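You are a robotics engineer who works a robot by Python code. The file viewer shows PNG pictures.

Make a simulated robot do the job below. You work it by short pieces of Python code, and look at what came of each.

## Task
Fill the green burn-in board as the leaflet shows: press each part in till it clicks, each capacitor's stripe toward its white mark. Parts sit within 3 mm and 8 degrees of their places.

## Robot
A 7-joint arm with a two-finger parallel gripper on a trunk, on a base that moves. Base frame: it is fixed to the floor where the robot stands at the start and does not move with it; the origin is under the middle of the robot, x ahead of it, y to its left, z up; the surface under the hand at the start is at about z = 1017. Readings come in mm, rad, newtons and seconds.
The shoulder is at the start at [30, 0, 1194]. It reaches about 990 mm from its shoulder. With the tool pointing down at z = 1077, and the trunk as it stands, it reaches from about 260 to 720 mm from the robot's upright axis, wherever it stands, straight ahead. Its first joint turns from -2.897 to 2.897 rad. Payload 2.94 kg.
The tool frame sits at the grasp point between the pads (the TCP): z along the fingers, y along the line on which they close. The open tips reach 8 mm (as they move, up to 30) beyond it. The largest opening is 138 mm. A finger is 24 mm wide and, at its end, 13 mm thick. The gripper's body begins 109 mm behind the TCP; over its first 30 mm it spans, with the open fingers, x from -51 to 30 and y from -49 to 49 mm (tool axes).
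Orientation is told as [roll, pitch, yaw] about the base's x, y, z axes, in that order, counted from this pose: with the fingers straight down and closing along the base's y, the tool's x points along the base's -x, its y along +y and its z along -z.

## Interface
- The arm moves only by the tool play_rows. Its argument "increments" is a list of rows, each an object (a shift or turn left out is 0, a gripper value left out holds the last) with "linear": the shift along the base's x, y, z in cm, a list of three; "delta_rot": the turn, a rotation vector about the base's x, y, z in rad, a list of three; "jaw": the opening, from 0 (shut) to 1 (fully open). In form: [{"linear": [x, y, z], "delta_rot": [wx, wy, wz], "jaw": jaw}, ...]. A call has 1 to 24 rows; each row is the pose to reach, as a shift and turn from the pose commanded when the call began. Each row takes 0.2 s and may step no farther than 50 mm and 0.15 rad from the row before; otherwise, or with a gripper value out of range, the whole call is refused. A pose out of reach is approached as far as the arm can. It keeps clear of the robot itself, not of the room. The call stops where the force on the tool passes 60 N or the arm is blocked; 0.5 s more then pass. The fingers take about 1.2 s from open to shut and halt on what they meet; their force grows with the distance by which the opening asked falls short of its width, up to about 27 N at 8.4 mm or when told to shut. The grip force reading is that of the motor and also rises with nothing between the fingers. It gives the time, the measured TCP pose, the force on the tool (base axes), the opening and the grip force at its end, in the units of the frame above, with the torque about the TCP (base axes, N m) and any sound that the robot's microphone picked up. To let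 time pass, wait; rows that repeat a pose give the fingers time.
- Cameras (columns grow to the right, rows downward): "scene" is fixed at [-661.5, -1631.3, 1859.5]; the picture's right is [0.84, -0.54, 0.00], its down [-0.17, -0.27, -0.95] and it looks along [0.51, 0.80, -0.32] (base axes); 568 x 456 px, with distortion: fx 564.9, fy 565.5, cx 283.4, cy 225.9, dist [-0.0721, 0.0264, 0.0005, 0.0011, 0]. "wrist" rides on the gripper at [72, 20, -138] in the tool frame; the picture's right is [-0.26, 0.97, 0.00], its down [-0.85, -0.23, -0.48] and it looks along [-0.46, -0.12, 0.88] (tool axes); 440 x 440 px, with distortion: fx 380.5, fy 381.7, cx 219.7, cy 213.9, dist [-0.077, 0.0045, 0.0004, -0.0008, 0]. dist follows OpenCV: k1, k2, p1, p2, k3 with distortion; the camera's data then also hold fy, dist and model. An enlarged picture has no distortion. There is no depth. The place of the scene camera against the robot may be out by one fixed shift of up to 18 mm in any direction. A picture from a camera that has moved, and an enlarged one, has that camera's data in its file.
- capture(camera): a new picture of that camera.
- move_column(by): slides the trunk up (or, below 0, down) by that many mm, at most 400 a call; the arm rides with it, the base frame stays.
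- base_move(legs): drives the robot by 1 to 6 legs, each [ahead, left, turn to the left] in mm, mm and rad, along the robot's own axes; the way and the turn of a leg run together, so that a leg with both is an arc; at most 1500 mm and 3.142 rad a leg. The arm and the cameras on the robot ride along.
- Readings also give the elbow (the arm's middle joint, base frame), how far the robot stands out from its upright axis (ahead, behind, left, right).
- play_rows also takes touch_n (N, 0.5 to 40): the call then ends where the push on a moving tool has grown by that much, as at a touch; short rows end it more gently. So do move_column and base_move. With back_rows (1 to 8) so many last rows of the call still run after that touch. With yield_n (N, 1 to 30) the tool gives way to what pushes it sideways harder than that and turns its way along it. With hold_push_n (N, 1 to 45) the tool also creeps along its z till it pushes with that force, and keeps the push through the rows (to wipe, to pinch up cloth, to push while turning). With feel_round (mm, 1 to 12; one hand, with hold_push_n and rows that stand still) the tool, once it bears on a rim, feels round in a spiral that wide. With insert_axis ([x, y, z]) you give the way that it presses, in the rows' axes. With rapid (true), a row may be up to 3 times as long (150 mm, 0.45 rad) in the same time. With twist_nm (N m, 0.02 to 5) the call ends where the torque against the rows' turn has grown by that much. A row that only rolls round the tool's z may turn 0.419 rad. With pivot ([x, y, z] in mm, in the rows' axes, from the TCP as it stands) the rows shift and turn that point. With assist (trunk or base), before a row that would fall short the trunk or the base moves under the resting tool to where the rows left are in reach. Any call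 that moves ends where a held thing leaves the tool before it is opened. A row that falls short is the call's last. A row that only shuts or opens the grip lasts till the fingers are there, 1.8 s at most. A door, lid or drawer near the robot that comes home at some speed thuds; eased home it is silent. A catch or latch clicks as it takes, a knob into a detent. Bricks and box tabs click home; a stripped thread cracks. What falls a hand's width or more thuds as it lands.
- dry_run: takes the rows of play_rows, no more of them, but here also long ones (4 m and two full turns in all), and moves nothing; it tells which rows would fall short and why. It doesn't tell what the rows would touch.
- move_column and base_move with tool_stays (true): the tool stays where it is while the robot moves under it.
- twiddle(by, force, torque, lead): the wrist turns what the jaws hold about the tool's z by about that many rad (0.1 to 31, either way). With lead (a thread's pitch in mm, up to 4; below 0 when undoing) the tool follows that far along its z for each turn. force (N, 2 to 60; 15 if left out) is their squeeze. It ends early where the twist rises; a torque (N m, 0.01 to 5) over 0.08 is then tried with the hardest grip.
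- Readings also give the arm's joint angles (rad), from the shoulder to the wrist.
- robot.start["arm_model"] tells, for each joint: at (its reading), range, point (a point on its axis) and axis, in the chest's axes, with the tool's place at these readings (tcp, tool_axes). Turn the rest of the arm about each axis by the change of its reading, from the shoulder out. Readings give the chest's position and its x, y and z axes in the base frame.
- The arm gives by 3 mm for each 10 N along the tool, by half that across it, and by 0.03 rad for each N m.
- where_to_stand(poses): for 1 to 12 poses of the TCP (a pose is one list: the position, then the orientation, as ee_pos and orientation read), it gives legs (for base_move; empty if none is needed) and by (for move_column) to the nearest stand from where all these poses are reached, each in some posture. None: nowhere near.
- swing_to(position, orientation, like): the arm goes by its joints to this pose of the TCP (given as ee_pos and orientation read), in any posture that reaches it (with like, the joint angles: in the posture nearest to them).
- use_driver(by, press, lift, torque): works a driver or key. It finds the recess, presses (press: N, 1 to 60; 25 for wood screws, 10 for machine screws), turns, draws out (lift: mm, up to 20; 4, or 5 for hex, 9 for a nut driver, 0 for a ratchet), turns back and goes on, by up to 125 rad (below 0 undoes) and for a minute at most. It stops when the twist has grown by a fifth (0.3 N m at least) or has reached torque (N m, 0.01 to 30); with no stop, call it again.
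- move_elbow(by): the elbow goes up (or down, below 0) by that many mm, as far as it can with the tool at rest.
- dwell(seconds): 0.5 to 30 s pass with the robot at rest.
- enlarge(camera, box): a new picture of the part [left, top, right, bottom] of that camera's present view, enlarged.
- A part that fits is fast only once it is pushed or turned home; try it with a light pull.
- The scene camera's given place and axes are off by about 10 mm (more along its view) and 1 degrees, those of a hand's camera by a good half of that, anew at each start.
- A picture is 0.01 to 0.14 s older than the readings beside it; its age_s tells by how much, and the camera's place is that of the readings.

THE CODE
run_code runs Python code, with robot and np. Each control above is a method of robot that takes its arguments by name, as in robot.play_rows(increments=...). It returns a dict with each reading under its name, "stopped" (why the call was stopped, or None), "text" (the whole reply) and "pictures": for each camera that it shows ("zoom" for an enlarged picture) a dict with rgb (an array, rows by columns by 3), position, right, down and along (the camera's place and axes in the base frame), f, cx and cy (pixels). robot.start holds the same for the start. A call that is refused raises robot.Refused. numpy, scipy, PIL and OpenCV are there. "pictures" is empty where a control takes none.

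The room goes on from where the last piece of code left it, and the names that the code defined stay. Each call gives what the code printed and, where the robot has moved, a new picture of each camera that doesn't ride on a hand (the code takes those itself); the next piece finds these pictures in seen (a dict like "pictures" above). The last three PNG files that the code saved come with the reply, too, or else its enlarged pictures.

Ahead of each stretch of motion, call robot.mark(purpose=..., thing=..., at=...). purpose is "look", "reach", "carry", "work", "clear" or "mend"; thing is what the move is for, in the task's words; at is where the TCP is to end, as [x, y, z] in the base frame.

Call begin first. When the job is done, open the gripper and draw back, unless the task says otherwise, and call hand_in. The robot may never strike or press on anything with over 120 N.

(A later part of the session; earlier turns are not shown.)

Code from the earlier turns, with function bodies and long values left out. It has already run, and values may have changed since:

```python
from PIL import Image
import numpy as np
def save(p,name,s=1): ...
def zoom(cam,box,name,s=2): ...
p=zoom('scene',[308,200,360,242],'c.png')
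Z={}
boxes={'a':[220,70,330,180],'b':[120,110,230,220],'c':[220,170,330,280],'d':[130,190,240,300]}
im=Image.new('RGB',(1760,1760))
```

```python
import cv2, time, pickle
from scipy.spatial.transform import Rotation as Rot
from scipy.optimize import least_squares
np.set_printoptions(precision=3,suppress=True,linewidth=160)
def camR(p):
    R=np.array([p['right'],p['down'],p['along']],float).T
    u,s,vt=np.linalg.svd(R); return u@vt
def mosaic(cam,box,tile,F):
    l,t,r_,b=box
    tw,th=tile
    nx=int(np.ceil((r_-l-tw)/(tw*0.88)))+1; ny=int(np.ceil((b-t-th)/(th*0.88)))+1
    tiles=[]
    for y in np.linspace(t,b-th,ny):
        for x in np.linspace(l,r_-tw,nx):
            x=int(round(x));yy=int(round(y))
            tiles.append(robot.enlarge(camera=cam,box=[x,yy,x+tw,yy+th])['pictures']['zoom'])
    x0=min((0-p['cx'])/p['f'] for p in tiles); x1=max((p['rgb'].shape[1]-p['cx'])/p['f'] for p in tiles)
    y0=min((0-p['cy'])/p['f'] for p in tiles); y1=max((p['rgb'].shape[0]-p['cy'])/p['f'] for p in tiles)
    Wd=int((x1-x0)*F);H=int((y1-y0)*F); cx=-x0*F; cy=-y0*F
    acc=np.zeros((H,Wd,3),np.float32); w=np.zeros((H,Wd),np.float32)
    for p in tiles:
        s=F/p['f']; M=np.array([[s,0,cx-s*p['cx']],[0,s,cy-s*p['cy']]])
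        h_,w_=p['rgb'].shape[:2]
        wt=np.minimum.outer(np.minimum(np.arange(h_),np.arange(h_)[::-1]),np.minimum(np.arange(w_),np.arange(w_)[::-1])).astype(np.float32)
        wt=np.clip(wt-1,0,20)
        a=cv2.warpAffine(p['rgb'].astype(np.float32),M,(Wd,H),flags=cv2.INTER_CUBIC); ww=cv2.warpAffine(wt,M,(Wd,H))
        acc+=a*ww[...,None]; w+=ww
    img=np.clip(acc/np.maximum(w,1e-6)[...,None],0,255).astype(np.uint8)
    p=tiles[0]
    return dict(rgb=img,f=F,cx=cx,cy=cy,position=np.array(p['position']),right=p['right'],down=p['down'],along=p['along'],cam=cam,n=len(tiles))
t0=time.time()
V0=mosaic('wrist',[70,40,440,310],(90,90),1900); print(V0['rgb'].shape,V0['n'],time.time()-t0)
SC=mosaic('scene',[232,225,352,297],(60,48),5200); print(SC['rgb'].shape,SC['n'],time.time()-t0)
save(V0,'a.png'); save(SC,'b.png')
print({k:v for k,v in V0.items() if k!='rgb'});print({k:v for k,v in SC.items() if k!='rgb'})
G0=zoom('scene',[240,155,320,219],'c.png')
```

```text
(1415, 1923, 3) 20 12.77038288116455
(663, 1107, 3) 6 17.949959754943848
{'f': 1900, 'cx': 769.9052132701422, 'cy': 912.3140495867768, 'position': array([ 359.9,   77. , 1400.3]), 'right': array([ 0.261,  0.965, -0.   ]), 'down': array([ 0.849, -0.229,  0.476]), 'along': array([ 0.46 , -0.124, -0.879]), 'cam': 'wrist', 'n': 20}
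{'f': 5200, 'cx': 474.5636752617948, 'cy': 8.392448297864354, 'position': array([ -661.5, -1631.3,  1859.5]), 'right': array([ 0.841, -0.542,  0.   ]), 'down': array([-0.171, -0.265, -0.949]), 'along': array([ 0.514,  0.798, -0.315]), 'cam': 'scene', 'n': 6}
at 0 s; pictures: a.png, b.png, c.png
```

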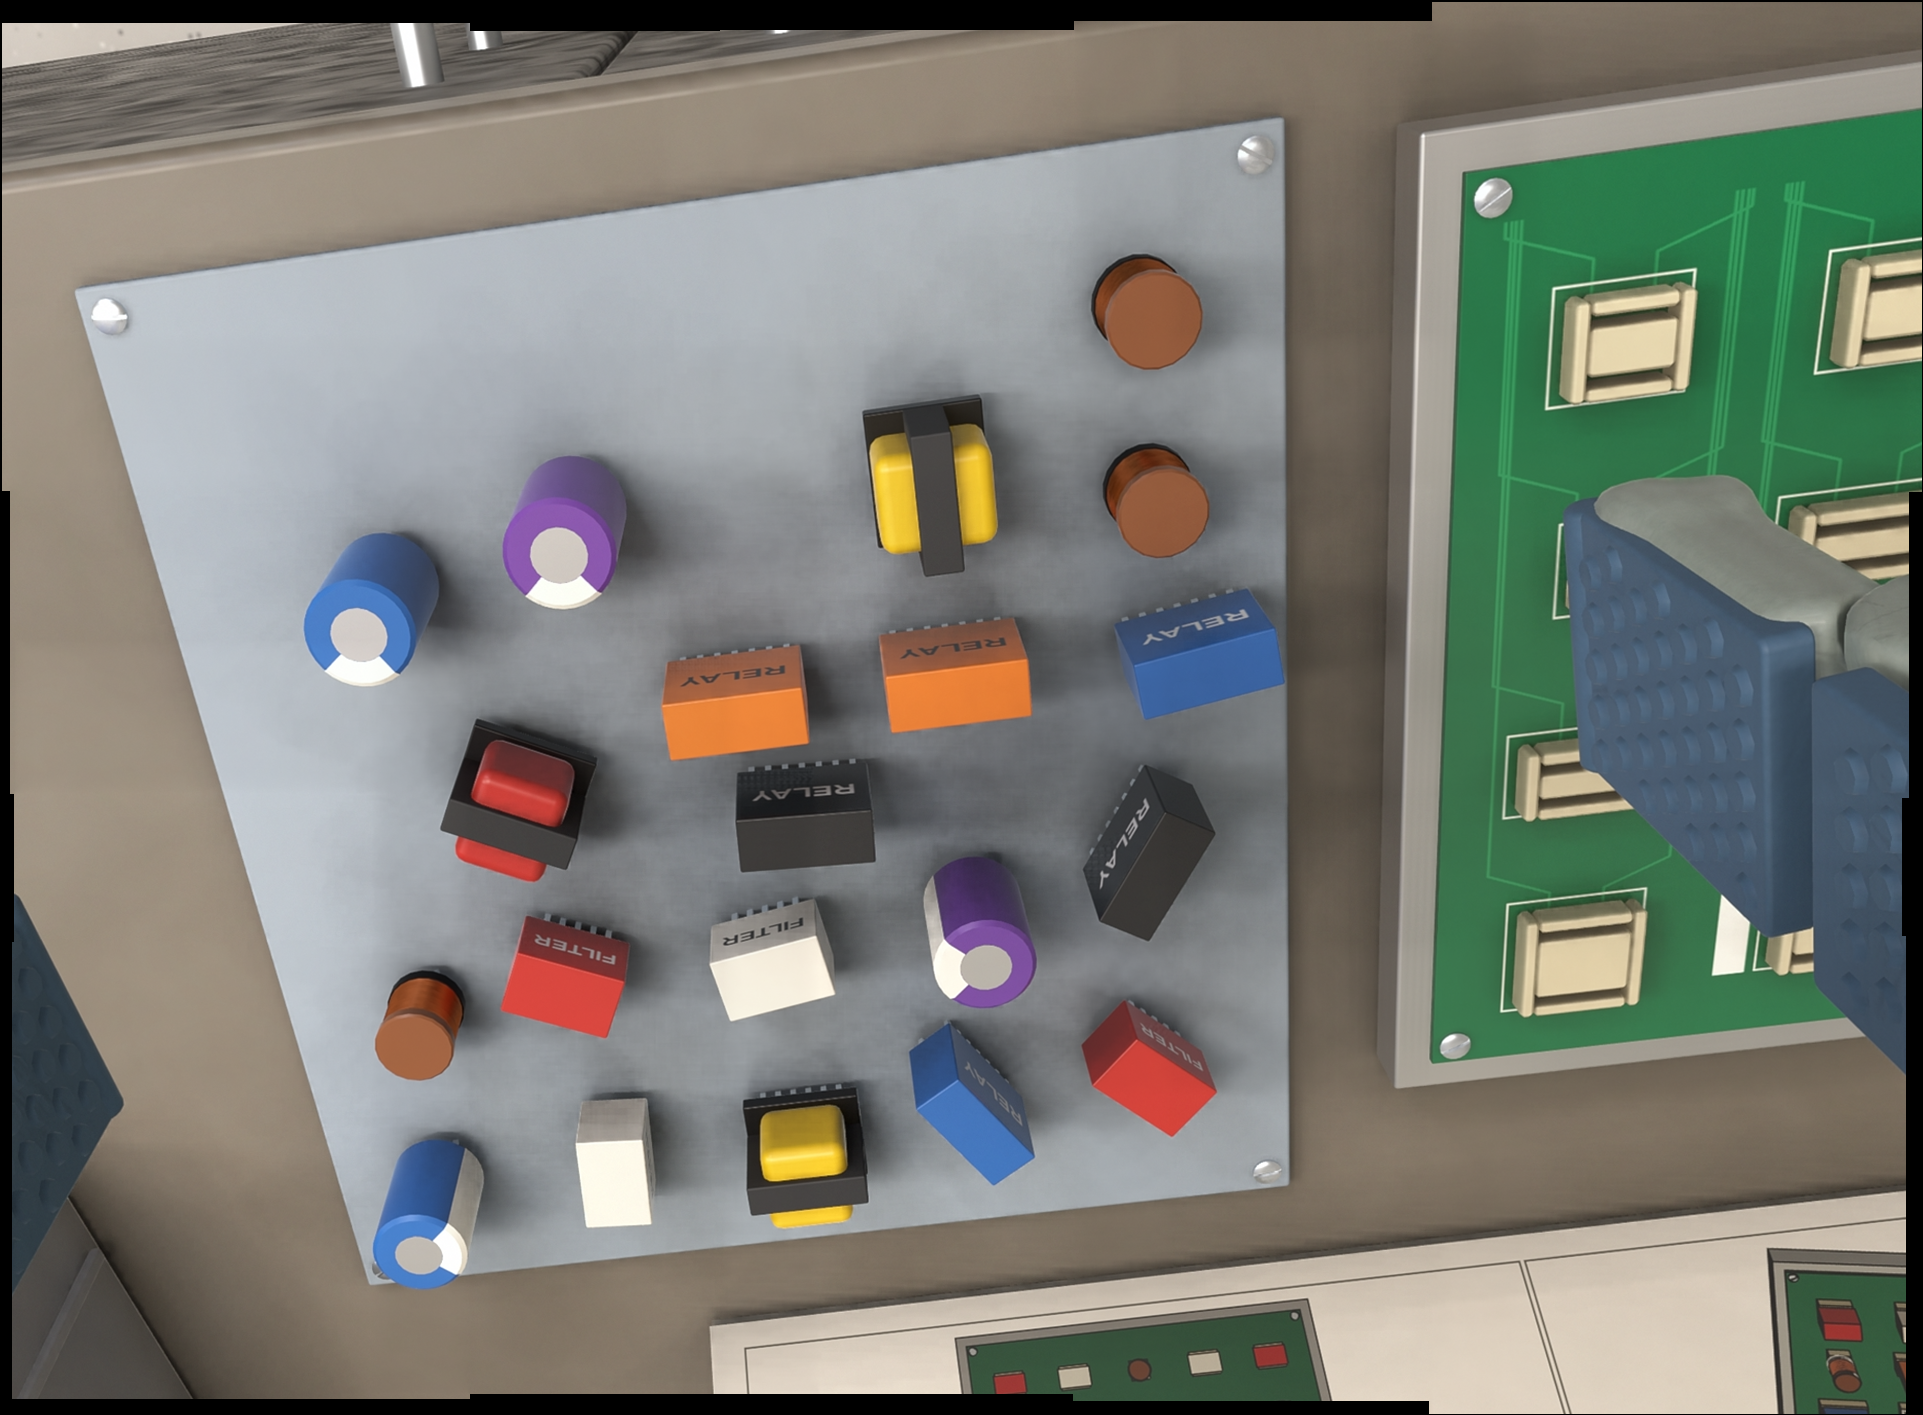

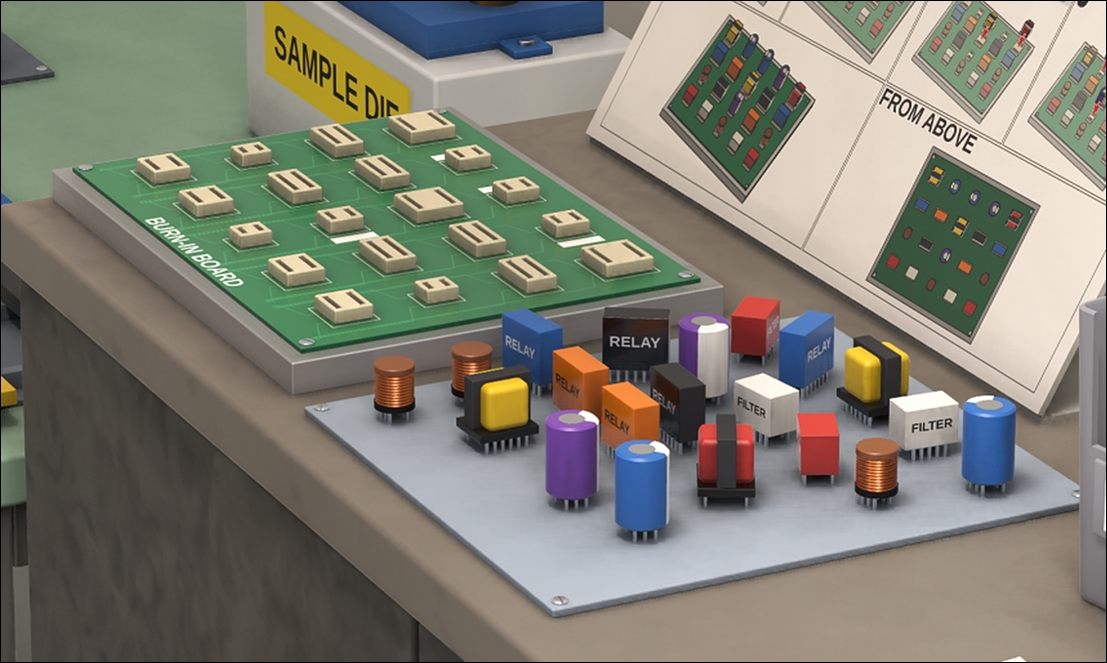

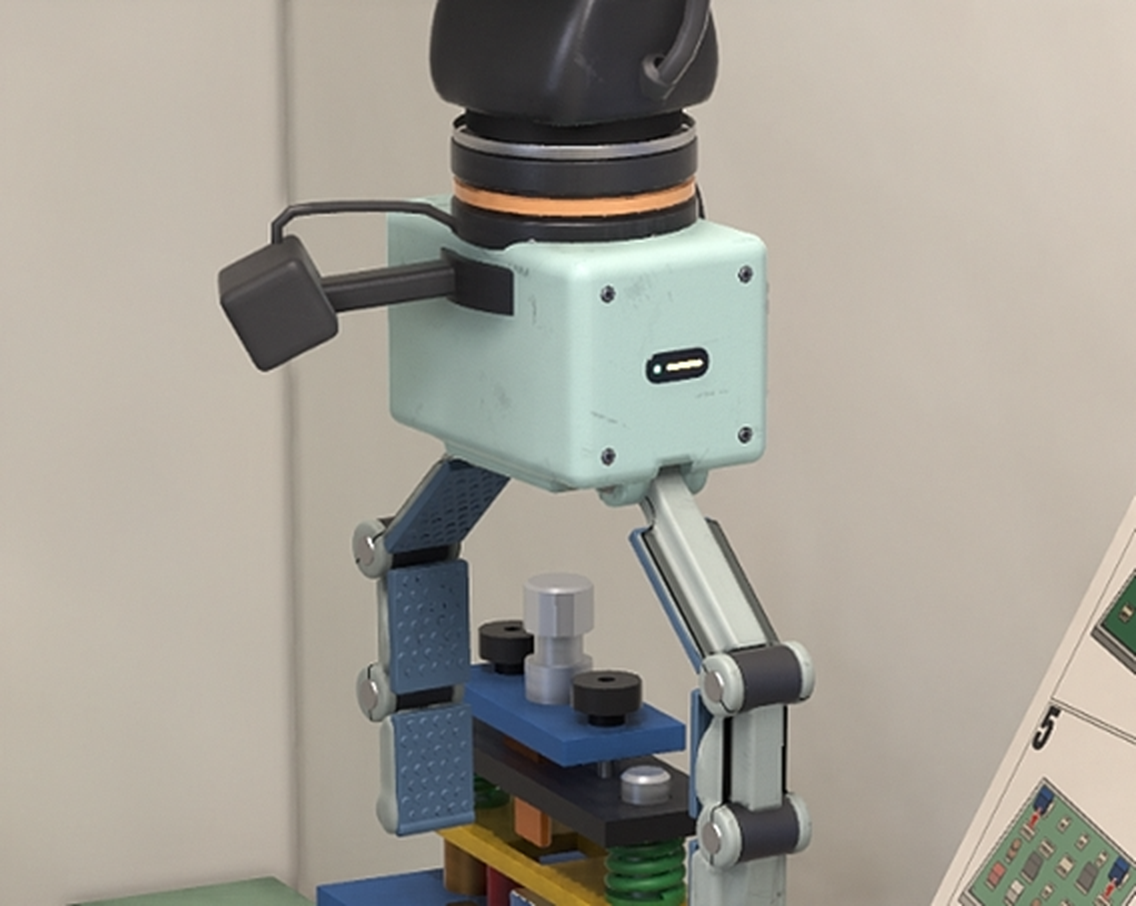

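```python
def proj(V,X,R=None,C=None):
    R=V.get('R',None) if R is None else R
    if R is None: R=camR(V)
    C=V.get('C',V['position']) if C is None else C
    q=(np.atleast_2d(X)-C)@R
    return np.c_[V['f']*q[:,0]/q[:,2]+V['cx'],V['f']*q[:,1]/q[:,2]+V['cy']]
def back(V,uv,z):
    R=V.get('R',None)
    if R is None: R=camR(V)
    C=V.get('C',V['position']); uv=np.atleast_2d(uv).astype(float)
    d=np.c_[(uv[:,0]-V['cx'])/V['f'],(uv[:,1]-V['cy'])/V['f'],np.ones(len(uv))]@R.T
    return C+d*((z-C[2])/d[:,2])[:,None]
cor={'tr0':((1283,118),(305,407)),'tr1':((75,289),(556,611)),'s0':((1255,154),(322,407)),'s1':((109,316),(559,600)),
'b0':((1493,198),(305,342)),'b1':((1455,1046),(685,274)),'f0':((1422,134),(293,364)),'f1':((1396,1087),(722,286)),
'coil0':((1153,320),(394,361.5)),'coil1':((1162,511),(471.5,347.5)),'coil2':((414,1049),(877,444)),
'capP0':((559,555),(571,416)),'capB0':((358.5,635),(641,448)),'capP1':((986,967),(703.5,320.5)),'capB1':((418.5,1255),(989.5,404)),
'bl0':((1145,718),(562,327)),'bl1':((1284,683),(525,309)),'bl2':((1275,627),(502,313)),'bl3':((1133,662),(540,333)),
'rf0':((1172,1136),(779,299.5)),'rf1':((1216,1090),(745,296.5)),'rf2':((1134,1038),(731,316)),'rf3':((1092,1083),(765,319)),
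'w0':((585,1227),(958,406)),'w1':((651,1224),(942,390)),'w2':((643,1139),(890,398)),'w3':((576,1142),(906,411))}
names=list(cor); A=np.array([cor[k][0] for k in names],float); B=np.array([cor[k][1] for k in names],float)
X0=back(V0,A,1035)
def f(p):
    R=Rot.from_rotvec(p[:3]).as_matrix()@camR(SC); C=SC['position']+p[3:6]; X=p[6:].reshape(-1,3)
    return np.r_[(proj(V0,X)-A).ravel(),(proj(SC,X,R,C)-B).ravel(),p[:3]/0.017,p[3:6]/15,(X[:2,2].mean()-1017)*2]
s=least_squares(f,np.r_[np.zeros(6),X0.ravel()],loss='soft_l1',x_scale='jac')
print(s.x[:6],np.abs(s.fun).max())
for k,x in zip(names,s.x[6:].reshape(-1,3)): print(k,x)
SC['R']=Rot.from_rotvec(s.x[:3]).as_matrix()@camR(SC); SC['C']=SC['position']+s.x[3:6]
socks=[[(344,300),(297,264),(251,230),(206,196),(163,163)],[(437,285),(387,248),(340,214),(295,181),(251,149)],[(527,268),(477,233),(429,199),(382,166),(337,136)],[(617,252),(565,218),(516,185),(468,153),(422,121)]]
for row in socks: print(back(SC,row,1043))
```

```text
[ 0.008 -0.004 -0.015  6.018 40.803 -3.502] 2.7202246311050122
tr0 [ 422.247  159.605 1016.723]
tr1 [ 391.748  -71.887 1017.096]
s0 [ 426.988  153.452 1017.696]
s1 [ 397.905  -67.001 1018.52 ]
b0 [ 443.513  191.882 1031.129]
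b1 [ 627.378  167.559 1031.446]
f0 [ 429.85   181.445 1027.401]
f1 [ 637.938  154.016 1027.76 ]
coil0 [ 445.95   126.265 1043.255]
coil1 [ 481.83   121.944 1043.028]
coil2 [ 559.102  -58.768 1043.611]
capP0 [ 456.274   10.049 1055.855]
capB0 [ 461.386  -31.976 1055.392]
capP1 [ 565.032   68.575 1054.682]
capB1 [ 605.541  -72.76  1055.162]
bl0 [ 521.346  111.117 1047.32 ]
bl1 [ 521.459  139.144 1046.546]
bl2 [ 509.003  138.874 1047.39 ]
bl3 [ 509.056  110.839 1047.235]
rf0 [ 628.747  100.159 1040.364]
rf1 [ 618.986  111.897 1040.085]
rf2 [ 600.212   96.34  1040.184]
rf3 [ 609.734   85.046 1040.181]
w0 [ 618.365  -38.214 1040.165]
w1 [ 621.292  -22.752 1040.922]
w2 [ 597.651  -17.542 1040.75 ]
w3 [ 594.312  -32.631 1040.891]
[[ 467.285  199.429 1043.   ]
 [ 473.666  248.462 1043.   ]
 [ 479.313  296.887 1043.   ]
 [ 485.547  346.829 1043.   ]
 [ 492.083  396.905 1043.   ]]
[[ 510.877  192.202 1043.   ]
 [ 517.706  243.297 1043.   ]
 [ 523.82   292.292 1043.   ]
 [ 530.208  341.414 1043.   ]
 [ 536.482  390.853 1043.   ]]
[[ 555.442  187.663 1043.   ]
 [ 561.765  236.968 1043.   ]
 [ 568.353  286.494 1043.   ]
 [ 574.821  336.431 1043.   ]
 [ 580.012  384.018 1043.   ]]
[[ 600.062  182.006 1043.   ]
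 [ 605.768  231.044 1043.   ]
 [ 612.071  279.988 1043.   ]
 [ 618.213  329.274 1043.   ]
 [ 625.369  379.797 1043.   ]]
at 0 s; pictures: none, as the robot has not moved
```

```python
def scene_px(X):
    q=(np.atleast_2d(X)-SC['C'])@SC['R']; x=q[:,0]/q[:,2]; y=q[:,1]/q[:,2]; r2=x*x+y*y; k=1-0.0721*r2+0.0264*r2*r2
    return np.c_[564.9*x*k+283.4,565.5*y*k+225.9]
def scene_zoom(X,w=20):
    u,v=scene_px(X)[0]; h=w*0.8
    p=robot.enlarge(camera='scene',box=[int(round(u-w/2)),int(round(v-h/2)),int(round(u-w/2))+w,int(round(v-h/2))+int(h)])['pictures']['zoom']
    p['R']=SC['R'];p['C']=SC['C'];p['cam']='scene'; return p
CZ=[]
for X in ([446,126.3,1030],[481.8,121.9,1030],[559.1,-58.8,1030],[459,-11,1030]):
    try:
        CZ.append(scene_zoom(np.array(X),16))
    except Exception as e: print(e)
print([(p['f'],p['rgb'].shape) for p in CZ])
im=Image.new('RGB',(1704,1360))
for i,p in enumerate(CZ): im.paste(Image.fromarray(p['rgb']).resize((852,int(p['rgb'].shape[0]*1.5)),Image.LANCZOS),((i%2)*852,(i//2)*680))
im.save('a.png')
for yaw in (-0.127,1.44,-1.70):
  for z in (1075,1130):
    print(yaw,z,robot.where_to_stand(poses=[[625,381,z,0,0,yaw],[618,331,z,0,0,yaw],[580,386,z,0,0,yaw],[605,-73,z,0,0,yaw]])['text'])
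print(robot.dry_run(increments=[{'linear':[19.4,32.5,-13]},{'linear':[19.4,32.5,-18.5]}])['text'])
print(robot.dry_run(increments=[{'linear':[18.7,27.5,-13]},{'linear':[14.9,33,-13]}])['text'])
zoom('scene',[120,200,420,456],'b.png')
```

```text
[(8585.8, (453, 568, 3)), (8585.8, (453, 568, 3)), (8585.8, (453, 568, 3)), (8585.8, (453, 568, 3))]
-0.127 1075 legs: [[75.0, 150.0, 0.0]]
by: 0.0
-0.127 1130 legs: [[75.0, 150.0, 0.0]]
by: 0.0
1.44 1075 legs: [[75.0, 150.0, 0.0]]
by: 0.0
1.44 1130 legs: [[75.0, 150.0, 0.0]]
by: 0.0
-1.7 1075 legs: [[75.0, 150.0, 0.0]]
by: 0.0
-1.7 1130 legs: [[75.0, 150.0, 0.0]]
by: 0.0
would fall short: row 1, 2 (row 1: the arm is stretched; short by 32.0 mm and 0.0 rad; no clear posture reaches the last pose from here; it does with the base 100.0 mm ahead and 0.0 to the left; it does with the tool turned by [0.192, -0.192, 0.0] rad about the base axes; with assist the robot looks for a place from which the rows are in reach)
every row is in reach
at 0 s; pictures: scene, a.png, b.png
```

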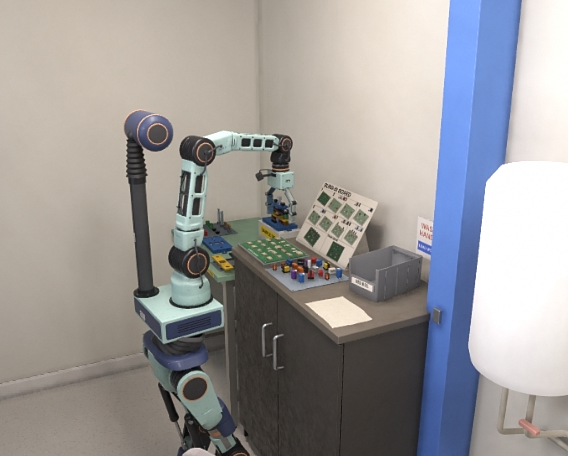

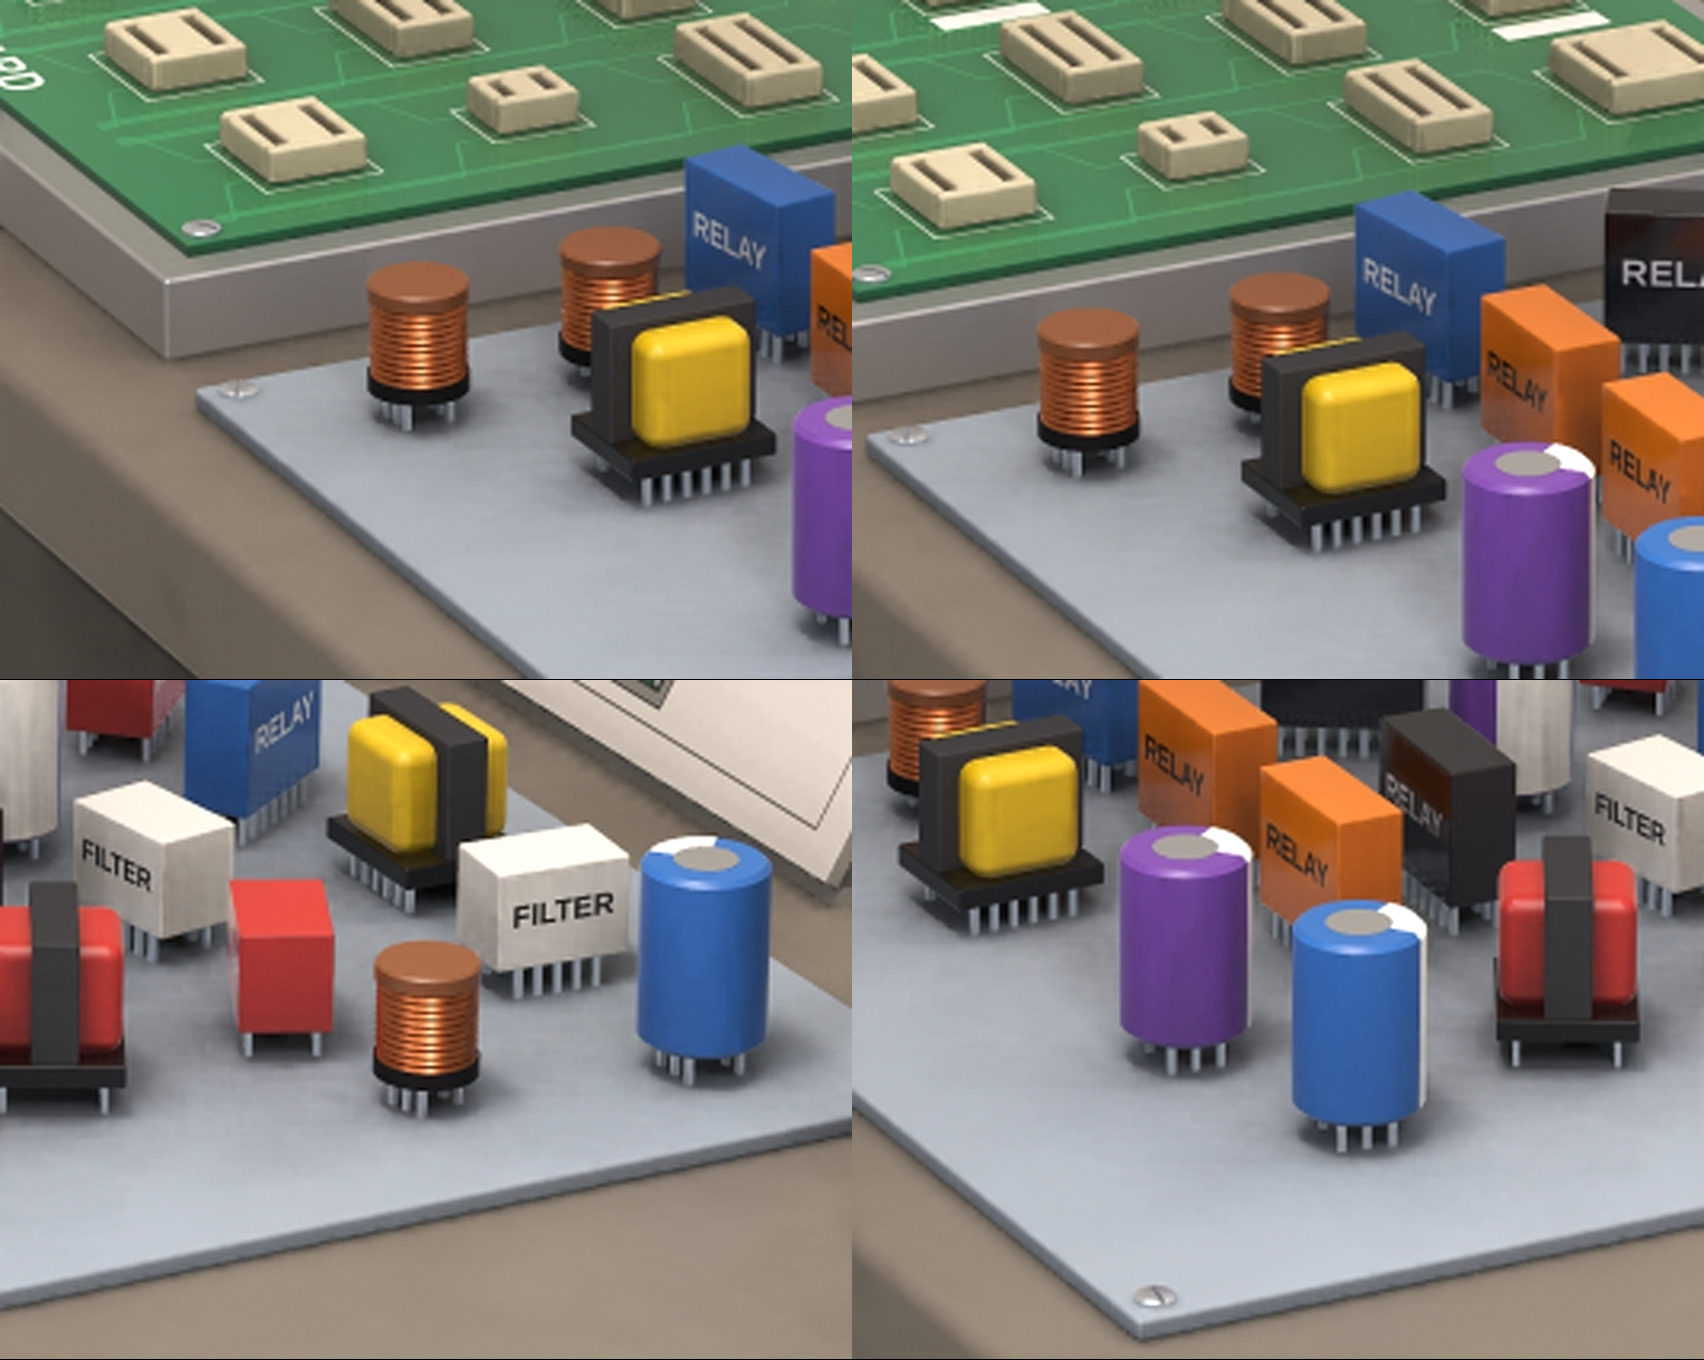

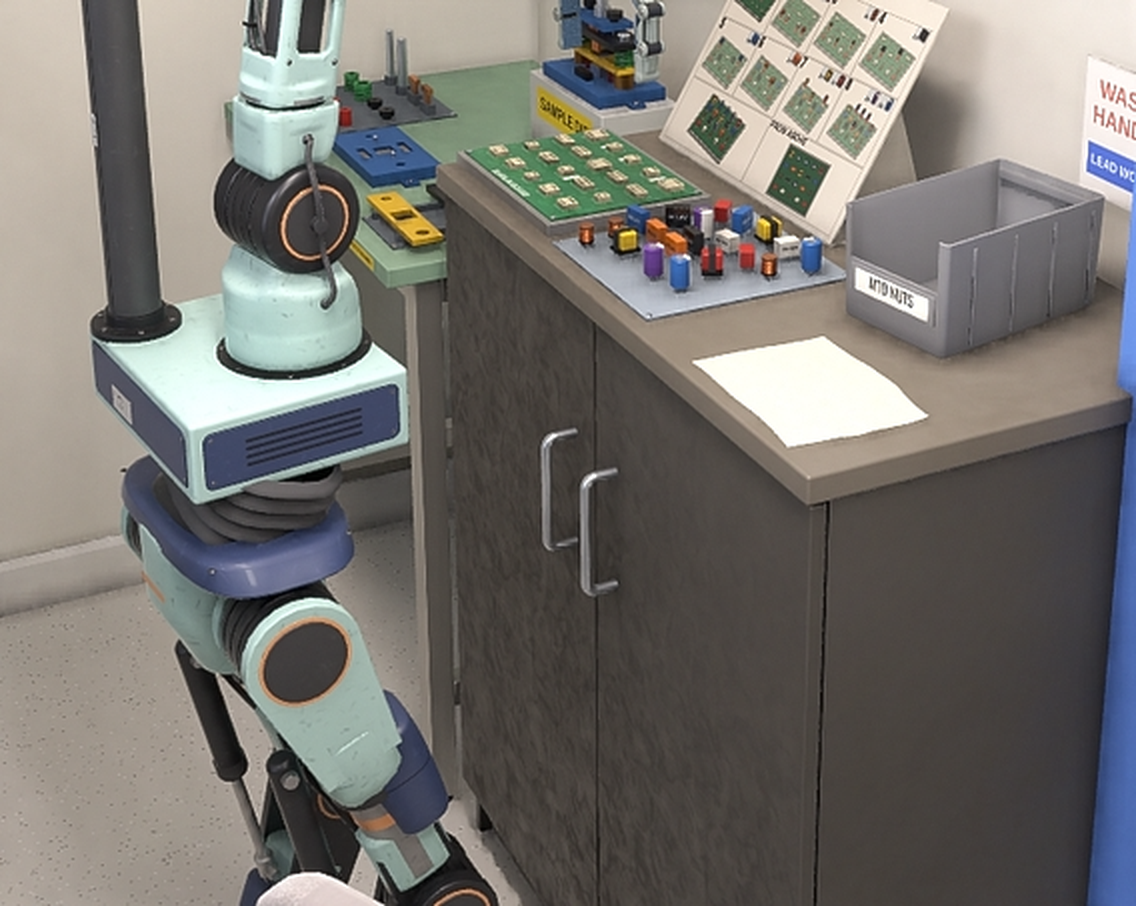

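```python
from scipy.ndimage import map_coordinates, gaussian_filter1d
def Rz(a): return np.array([[np.cos(a),-np.sin(a),0],[np.sin(a),np.cos(a),0],[0,0,1]])
def seg(a,b,n,m=0.1):
    a=np.array(a,float);b=np.array(b,float);t=np.linspace(m,1-m,n)[:,None]
    return a+(b-a)*t, np.tile((b-a)/np.linalg.norm(b-a),(n,1))
def box_model(L,W,H,c,top=0,n=14,sides=True,bottom=True):
    # origin at top centre, x along the pin rows; c = camera in the object frame
    P=[];T=[];l=L/2;w=W/2
    cs=[(l,w),(-l,w),(-l,-w),(l,-w)]; fv=[c[1]-w,-c[0]-l,-c[1]-w,c[0]-l]; d=np.linalg.norm(c)
    for i in range(4):
        a=cs[i];b=cs[(i+1)%4]
        p,t=seg((*a,top),(*b,top),n);P.append(p);T.append(t)
        if bottom and fv[i]>0.08*d:
            p,t=seg((*a,top-H),(*b,top-H),n//2);P.append(p);T.append(t)
        if sides and (fv[i]>0.08*d or fv[i-1]>0.08*d):
            p,t=seg((*a,top),(*a,top-H),n//2,0.15);P.append(p);T.append(t)
    return np.vstack(P),np.vstack(T)
def circ(r,z,a0=0,a1=2*np.pi,n=48):
    a=np.linspace(a0,a1,n,endpoint=False)
    return np.c_[r*np.cos(a),r*np.sin(a),np.full(n,z)],np.c_[-np.sin(a),np.cos(a),np.zeros(n)]
def cat(L): return np.vstack([l[0] for l in L]),np.vstack([l[1] for l in L])
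DIM={'filter':[24,15,18],'relay':[28,12.5,25],'coil':[9,21],'cap':[10,5,33,1.0],'trafo':[26,8,23,22]}
TOP={'filter':1040.3,'relay':1047.2,'coil':1043.3,'cap':1055.3,'trafo':1047}
def model(kind,d,c):
    if kind in('filter','relay'): return box_model(d[0],d[1],d[2],c)
    az=np.arctan2(c[1],c[0]); rho=np.hypot(c[0],c[1])
    if kind=='coil':
        L=[circ(d[0],0,az+1.5,az+2*np.pi-1.5,40)]
        if rho>30: L.append(circ(d[0],-d[1],az-1.1,az+1.1,20))
        return cat(L)
    if kind=='cap':
        L=[circ(d[1],0),circ(d[0],-d[3],az+1.6,az+2*np.pi-1.6,24)]
        for s in(-1,1):
            u=np.array([np.cos(np.pi/4),s*np.sin(np.pi/4),0]); L.append(seg(u*5.3,u*8.7,12))
        if rho>30:
            L.append(circ(d[0],-d[2]+d[3],az-1.1,az+1.1,14))
            for s in(-1,1):
                a=az+s*np.arccos(10/rho); u=np.array([np.cos(a),np.sin(a),0])*d[0]; L.append(seg(u+[0,0,-3],u+[0,0,-30],8))
        return cat(L)
    if kind=='trafo':
        return box_model(d[0],d[1],d[2],c,sides=False,bottom=False)
def getRC(V): return (V['R'] if 'R' in V else camR(V)),(V['C'] if 'C' in V else np.array(V['position']))
def find_edges(V,P,T,rad,ridge=False,thr=4,R=None,C=None):
    uv=proj(V,P,R,C); t=proj(V,P+T*0.1,R,C)-uv; t/=np.linalg.norm(t,axis=1)[:,None]+1e-12; n=np.c_[-t[:,1],t[:,0]]
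    s=np.arange(-rad-3,rad+3.01,0.5); o=np.array([-2,-1,0,1,2.])
    pts=uv[:,None,None,:]+s[None,:,None,None]*n[:,None,None,:]+o[None,None,:,None]*t[:,None,None,:]
    if 'fl' not in V: V['fl']=V['rgb'].astype(np.float32)
    prof=np.stack([map_coordinates(V['fl'][...,k],[pts[...,1],pts[...,0]],order=1,mode='constant') for k in range(3)],-1)
    bad=(prof.sum(-1)<3).any((1,2)); prof=prof.mean(2)
    if ridge:
        g=-gaussian_filter1d(prof[...,0]*0.5+prof[...,2]*0.5,ridge*2,axis=1,order=2,mode='nearest')*(ridge*2)**2
    else:
        g=np.linalg.norm(gaussian_filter1d(prof,2,axis=1,order=1,mode='nearest'),axis=-1)*2
    w=np.exp(-0.5*(s/(rad*0.9))**2)*(np.abs(s)<=rad)
    loc=np.zeros_like(g,bool); loc[:,1:-1]=(g[:,1:-1]>=g[:,2:])&(g[:,1:-1]>g[:,:-2])
    sc=g*w*loc; i=np.clip(sc.argmax(1),1,len(s)-2); k=np.arange(len(i))
    a,b,c=g[k,i-1],g[k,i],g[k,i+1]; off=s[i]+0.5*np.clip(0.5*(a-c)/(a-2*b+c-1e-9),-1,1)
    ok=(sc[k,i]>thr)&~bad
    return uv+off[:,None]*n,n,ok
def fit_part(V,kind,x0,z=None,rads=(10,5,3),freed=False):
    x=np.array(x0,float); d=np.array(DIM[kind],float); z=TOP[kind] if z is None else z; R,C=getRC(V)
    for rad in rads:
        c=Rz(x[2]).T@(C-[x[0],x[1],z])
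        def W(x,d):
            P,T=model(kind,d,c); return P@Rz(x[2]).T+[x[0],x[1],z],T@Rz(x[2]).T
        q,n,ok=find_edges(V,*W(x,d),rad)
        a0=x[2]
        fun=lambda p: np.r_[((proj(V,W(p[:3],p[3:])[0])-q)*n).sum(1)[ok],(p[3:]-DIM[kind])*(0.5 if freed else 1e3),(p[2]-a0)*(1e4 if kind=='coil' else 0)]
        s=least_squares(fun,np.r_[x,d],loss='soft_l1',f_scale=0.5,x_scale='jac'); x=s.x[:3]; d=s.x[3:]
    return x,d,np.median(np.abs(s.fun)),ok.mean()
init={'FR0':('filter',(1113,1060),(1194,1113)),'FR1':('filter',(509,987),(616,1010)),'FW0':('filter',(721,992),(826,967)),'FW1':('filter',(609,1140),(618,1225)),
'RB0':('relay',(1139,690),(1280,655)),'RB1':('relay',(937,1083),(1014,1171)),'RK0':('relay',(738,845),(873,835)),'RK1':('relay',(1124,930),(1190,820)),
'RO0':('relay',(667,732),(806,714)),'RO1':('relay',(888,703),(1029,686)),
'TY0':('trafo',(930,434),(944,573)),'TY1':('trafo',(750,1200),(867,1188)),'TR':('trafo',(446,814),(572,851)),
'CP0':('cap',(559,555),(563,595)),'CB0':('cap',(358.5,635),(362,672)),'CP1':('cap',(986,967),(948,969)),'CB1':('cap',(418.5,1255),(454,1250)),
'L0':('coil',(1153,320),None),'L1':('coil',(1162,511),None),'L2':('coil',(414,1049),None)}
PART={}
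for k,(kind,a,b) in init.items():
    A_=back(V0,a,TOP[kind])[0]
    if b is None: x=[A_[0],A_[1],1.44]
    else:
        B_=back(V0,b,TOP[kind])[0]; ang=np.arctan2(*(B_-A_)[[1,0]]); c=A_ if kind=='cap' else (A_+B_)/2; x=[c[0],c[1],ang]
    x,d,e,o=fit_part(V0,kind,x,rads=(6,4,3),freed=True); PART[k]=dict(kind=kind,x=x); print(k,x[:2],round(np.degrees(x[2]),1),d,round(e,2),round(o,2))
def draw(V,items,name,crop=None,s=1):
    im=V['rgb'].copy(); o=np.zeros(2)
    if crop is not None: im=im[crop[1]:crop[3],crop[0]:crop[2]]; o=np.array(crop[:2])
    im=cv2.resize(im,None,fx=s,fy=s,interpolation=cv2.INTER_CUBIC)
    for P in items:
        for u in (proj(V,P)-o+0.5)*s-0.5:
            if abs(u).max()<1e4: cv2.circle(im,(int(round(u[0]*16)),int(round(u[1]*16))),20,(0,255,255),-1,cv2.LINE_AA,4)
    Image.fromarray(im).save(name)
def part_pts(k,V):
    p=PART[k];x=p['x'];z=TOP[p['kind']];c=Rz(x[2]).T@(getRC(V)[1]-[x[0],x[1],z]);return model(p['kind'],DIM[p['kind']],c)[0]@Rz(x[2]).T+[x[0],x[1],z]
draw(V0,[part_pts(k,V0) for k in PART],'a.png',crop=(280,230,1320,1310),s=1.5)
```

```text
FR0 [614.714  98.425] 38.4 [24.182 15.39  17.089] 0.18 1.0
FR1 [556.351 -23.653] 57.1 [24.411 15.497 16.916] 0.11 1.0
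FW0 [564.241  22.249] 91.7 [24.29  15.543 17.19 ] 0.08 0.99
FW1 [608.209 -27.982] -11.7 [24.387 15.504 17.185] 0.09 1.0
RB0 [515.398 124.867] 90.9 [28.199 12.122 23.931] 0.07 1.0
RB1 [611.255  57.084] 25.6 [28.161 12.104 24.046] 0.26 1.0
RK0 [530.191  38.574] 79.9 [28.201 12.127 23.857] 0.11 1.0
RK1 [557.671 107.267] 141.0 [27.896 12.1   24.359] 0.13 1.0
RO0 [501.221  31.594] 82.4 [28.303 12.159 25.584] 0.19 1.0
RO1 [507.002  76.005] 82.7 [28.443 12.156 25.447] 0.1 1.0
TY0 [468.216  80.521] -7.2 [27.297  7.961 23.    22.   ] 0.06 1.0
TY1 [617.776  16.204] 82.3 [27.591  8.989 23.    22.   ] 0.12 0.95
TR [512.426 -20.16 ] 54.8 [27.458  8.639 23.    22.   ] 0.05 0.95
CP0 [456.55    9.824] -12.5 [10.655  5.406 31.69   0.888] 0.34 0.98
CB0 [461.514 -32.074] -17.1 [10.655  5.413 31.563  0.914] 0.31 1.0
CP1 [564.686  68.407] -97.5 [10.831  5.402 31.549  1.391] 0.27 0.98
CB1 [605.467 -72.635] 82.0 [10.784  5.42  31.623  1.269] 0.23 1.0
L0 [446.216 126.471] 82.5 [ 8.676 19.385] 0.11 1.0
L1 [482.391 122.089] 82.5 [ 8.605 22.337] 0.29 0.92
L2 [558.802 -58.732] 82.5 [ 8.708 18.941] 0.09 1.0
at 0 s; pictures: a.png
```

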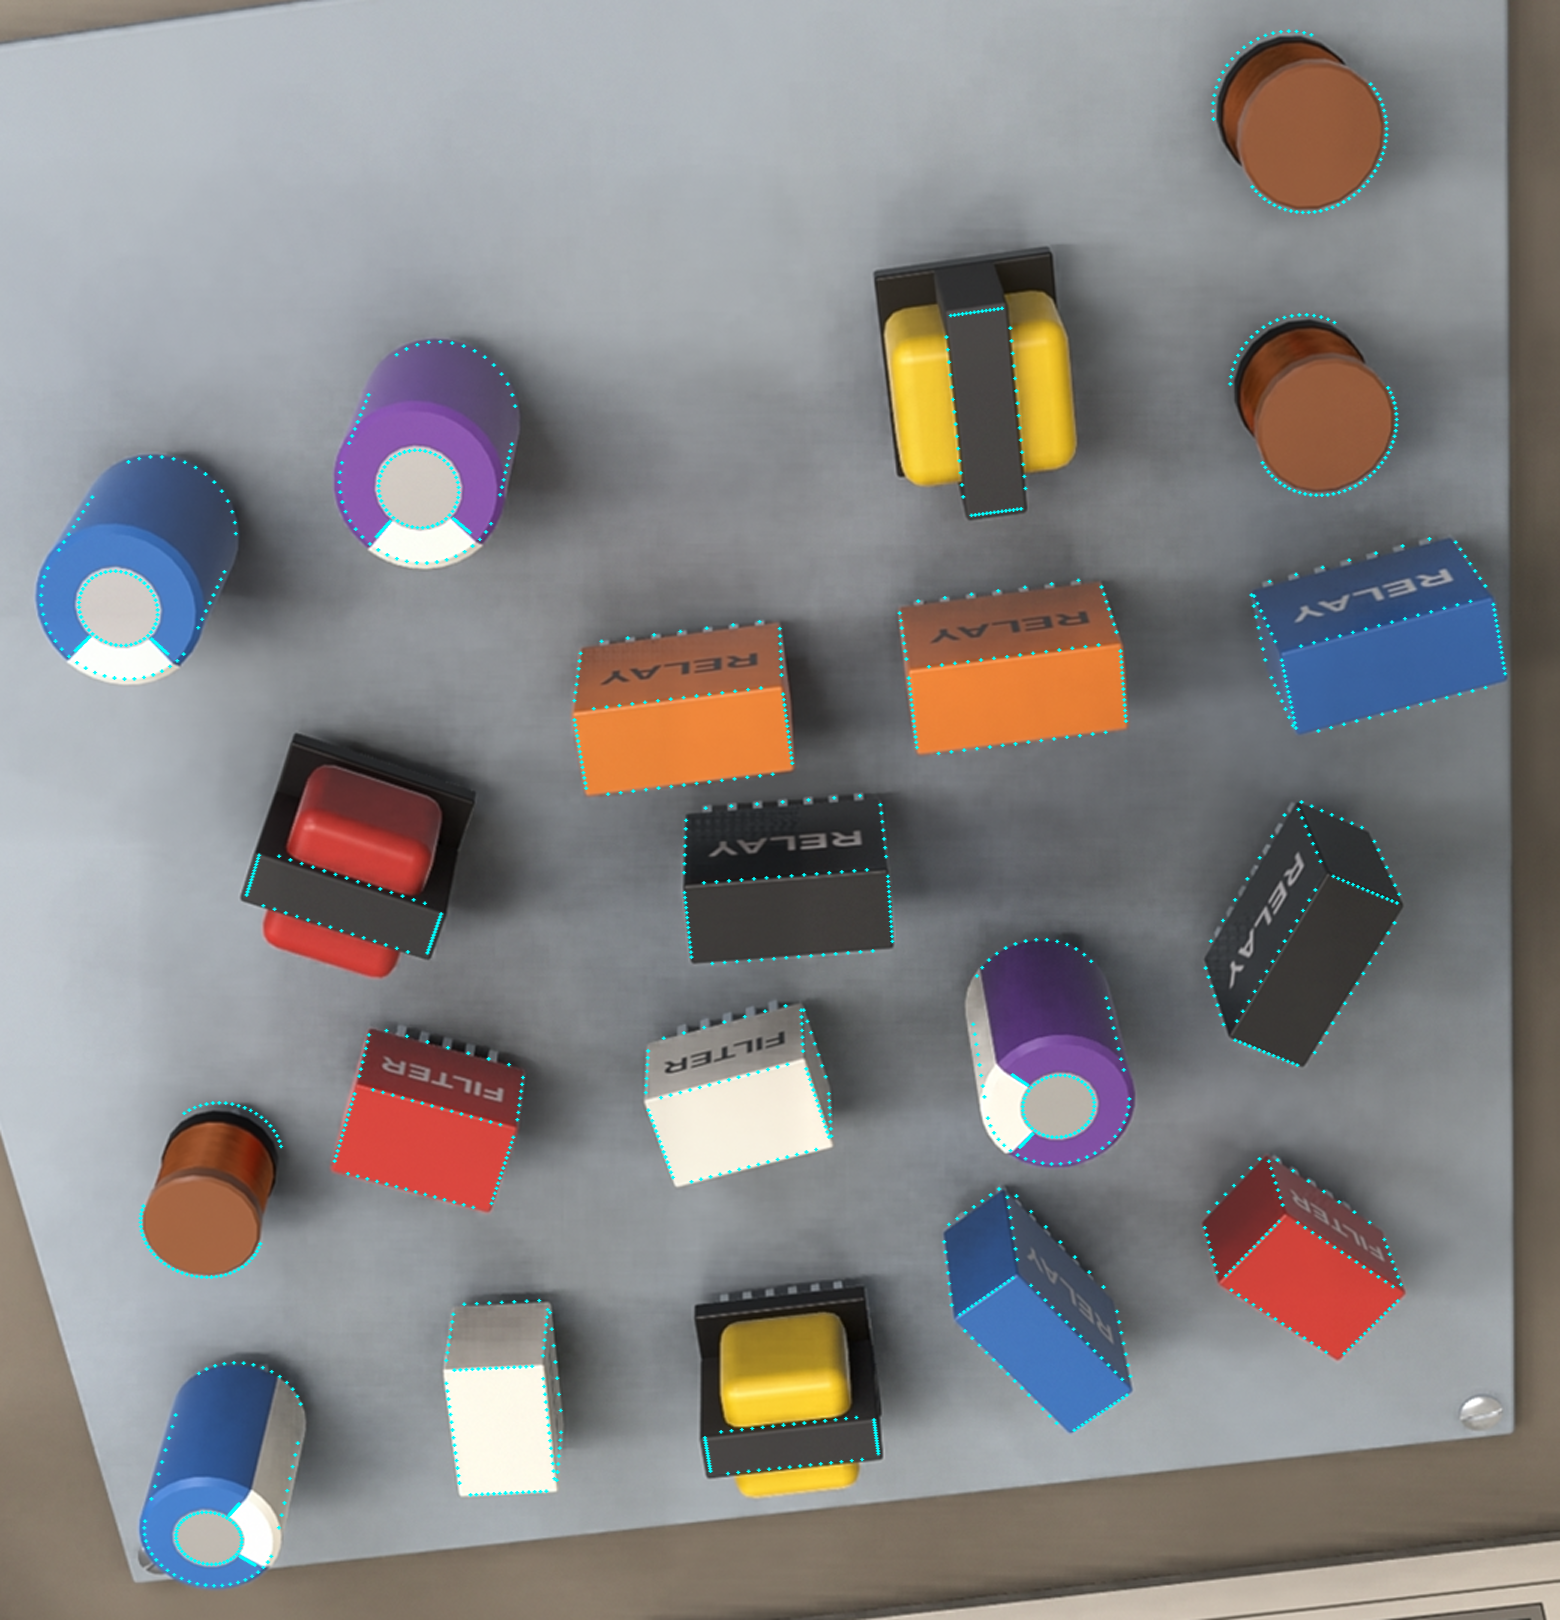

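```python
DIM.update({'filter':[24.3,15.5,17.1],'relay':[28.2,12.1,24],'coil':[8.68,19.2],'cap':[10.7,5.41,31.6,1.1],'trafo':[27.4,8.2,23,22]})
for k,p in PART.items():
    x,d,e,o=fit_part(V0,p['kind'],p['x'],rads=(4,3,2),freed=True); p['x']=x; print(k,x[:2],round(np.degrees(x[2]),1),d,round(e,2),round(o,2))
def rect_pts(L,W,x,n=20):
    P=cat([seg(a,b,n,0) for a,b in zip([(L/2,W/2,0),(-L/2,W/2,0),(-L/2,-W/2,0),(L/2,-W/2,0)],[(-L/2,W/2,0),(-L/2,-W/2,0),(L/2,-W/2,0),(L/2,W/2,0)])])[0]
    return (P@Rz(x[2]).T)[:,:2]+x[:2]
FOOT={'filter':(24.3,15.5),'relay':(28.2,12.1),'trafo':(27.4,23),'coil':(17.4,17.4),'cap':(21.4,21.4)}
def foot(kind,x):
    if kind in('coil','cap'): return circ(FOOT[kind][0]/2,0)[0][:,:2]+x[:2]
    return rect_pts(*FOOT[kind],x)
from scipy.spatial.distance import cdist
def clear(x,ang,gap,others):
    best=(99,None)
    for s in(-1,1):
        c=x[:2]+s*(gap/2+7)*np.array([np.cos(ang),np.sin(ang)])
        for k in others:
            q=(np.c_[foot(PART[k]['kind'],PART[k]['x'])-c,np.zeros(len(foot(PART[k]['kind'],PART[k]['x'])))]@Rz(ang))[:,:2]
            d=np.abs(q)-[7,12]; dd=(np.linalg.norm(np.maximum(d,0),axis=1)+np.minimum(d.max(1),0)).min()
            if dd<best[0]: best=(round(dd,1),k)
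    return best
STEP={'F':0,'L':1,'RK':2,'RB':3,'RO':4,'T':5,'C':6}
st=lambda k:[v for p,v in STEP.items() if k.startswith(p)][0]
for k in sorted(PART,key=st):
    p=PART[k]; oth=[j for j in PART if j!=k and st(j)>=st(k)]; L,Wd=FOOT[p['kind']]
    print(k,round(np.degrees(p['x'][2])),'ends',clear(p['x'],p['x'][2],L+8,oth),'sides',clear(p['x'],p['x'][2]+np.pi/2,Wd+8,oth))
im=np.full((1000,1100,3),255,np.uint8)
for k,p in PART.items():
    F=foot(p['kind'],p['x']); uv=np.c_[(F[:,1]+100)*4,(F[:,0]-410)*4].astype(np.int32); cv2.polylines(im,[uv],True,(0,0,0),1); cv2.putText(im,k,tuple(int(v) for v in uv.mean(0)-[20,0]),0,0.7,(200,0,0),2)
Image.fromarray(im).save('a.png')
print(back(SC,[(586,135),(1042,414),(1082,600)],1015))
```

```text
FR0 [614.714  98.418] 38.5 [24.193 15.373 17.005] 0.16 1.0
FR1 [556.35  -23.653] 57.1 [24.412 15.499 16.907] 0.1 1.0
FW0 [564.241  22.252] 91.7 [24.295 15.548 17.178] 0.08 0.98
FW1 [608.208 -27.982] -11.6 [24.393 15.499 17.175] 0.09 0.99
RB0 [515.396 124.871] 90.9 [28.207 12.126 23.912] 0.06 1.0
RB1 [611.254  57.084] 25.6 [28.164 12.103 24.032] 0.25 1.0
RK0 [530.191  38.582] 79.9 [28.218 12.128 23.847] 0.09 1.0
RK1 [557.67  107.267] 141.0 [27.898 12.101 24.346] 0.13 1.0
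RO0 [501.211  31.52 ] 82.5 [28.153 12.16  23.795] 0.13 0.99
RO1 [507.002  76.003] 82.7 [28.447 12.154 23.794] 0.08 1.0
TY0 [468.216  80.521] -7.2 [27.298  7.961 23.    22.   ] 0.06 1.0
TY1 [617.785  16.204] 82.4 [27.594  8.973 23.    22.   ] 0.08 0.93
TR [512.431 -20.164] 54.9 [27.458  8.627 23.    22.   ] 0.04 0.93
CP0 [456.547   9.825] -12.5 [10.656  5.406 31.645  0.876] 0.34 0.98
CB0 [461.513 -32.072] -17.1 [10.656  5.414 31.539  0.907] 0.3 1.0
CP1 [564.684  68.413] -97.4 [10.846  5.402 31.536  1.418] 0.23 0.98
CB1 [605.47  -72.625] 82.0 [10.801  5.42  31.587  1.269] 0.24 0.99
L0 [446.204 126.465] 82.5 [ 8.684 19.277] 0.11 1.0
L1 [482.305 122.102] 82.5 [ 8.689 19.19 ] 0.11 1.0
L2 [558.798 -58.729] 82.5 [ 8.711 18.924] 0.09 1.0
FR0 39 ends (np.float64(11.3), 'RB1') sides (np.float64(2.2), 'RB1')
FR1 57 ends (np.float64(0.4), 'L2') sides (np.float64(1.0), 'TR')
FW0 92 ends (np.float64(1.1), 'FR1') sides (np.float64(2.7), 'RK0')
FW1 -12 ends (np.float64(9.9), 'FR1') sides (np.float64(5.0), 'TY1')
L0 83 ends (np.float64(5.0), 'TY0') sides (np.float64(1.0), 'L1')
L1 83 ends (np.float64(4.8), 'TY0') sides (np.float64(-0.8), 'RB0')
L2 83 ends (np.float64(25.6), 'TR') sides (np.float64(10.7), 'CB1')
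RK0 80 ends (np.float64(6.3), 'CP1') sides (np.float64(-2.6), 'RO0')
RK1 141 ends (np.float64(3.1), 'CP1') sides (np.float64(7.3), 'CP1')
RB0 91 ends (np.float64(2.0), 'RO1') sides (np.float64(21.9), 'RO1')
RB1 26 ends (np.float64(8.4), 'CP1') sides (np.float64(-0.1), 'TY1')
RO0 82 ends (np.float64(-1.4), 'RO1') sides (np.float64(12.5), 'CP0')
RO1 83 ends (np.float64(-1.4), 'RO0') sides (np.float64(1.3), 'TY0')
TY0 -7 ends (np.float64(50.7), 'CP0') sides (np.float64(31.4), 'CP0')
TY1 82 ends (np.float64(38.6), 'CP1') sides (np.float64(33.7), 'CP1')
TR 55 ends (np.float64(13.3), 'CB0') sides (np.float64(16.9), 'CB0')
CP0 -13 ends (np.float64(17.1), 'CB0') sides (np.float64(0.7), 'CB0')
CB0 -17 ends (np.float64(15.9), 'CP0') sides (np.float64(0.6), 'CP0')
CP1 -97 ends (np.float64(87.1), 'CP0') sides (np.float64(82.3), 'CP0')
CB1 82 ends (99, None) sides (99, None)
[[ 724.853  385.26  1015.   ]
 [ 680.371  -17.706 1015.   ]
 [ 571.311 -173.921 1015.   ]]
at 0 s; pictures: a.png
```

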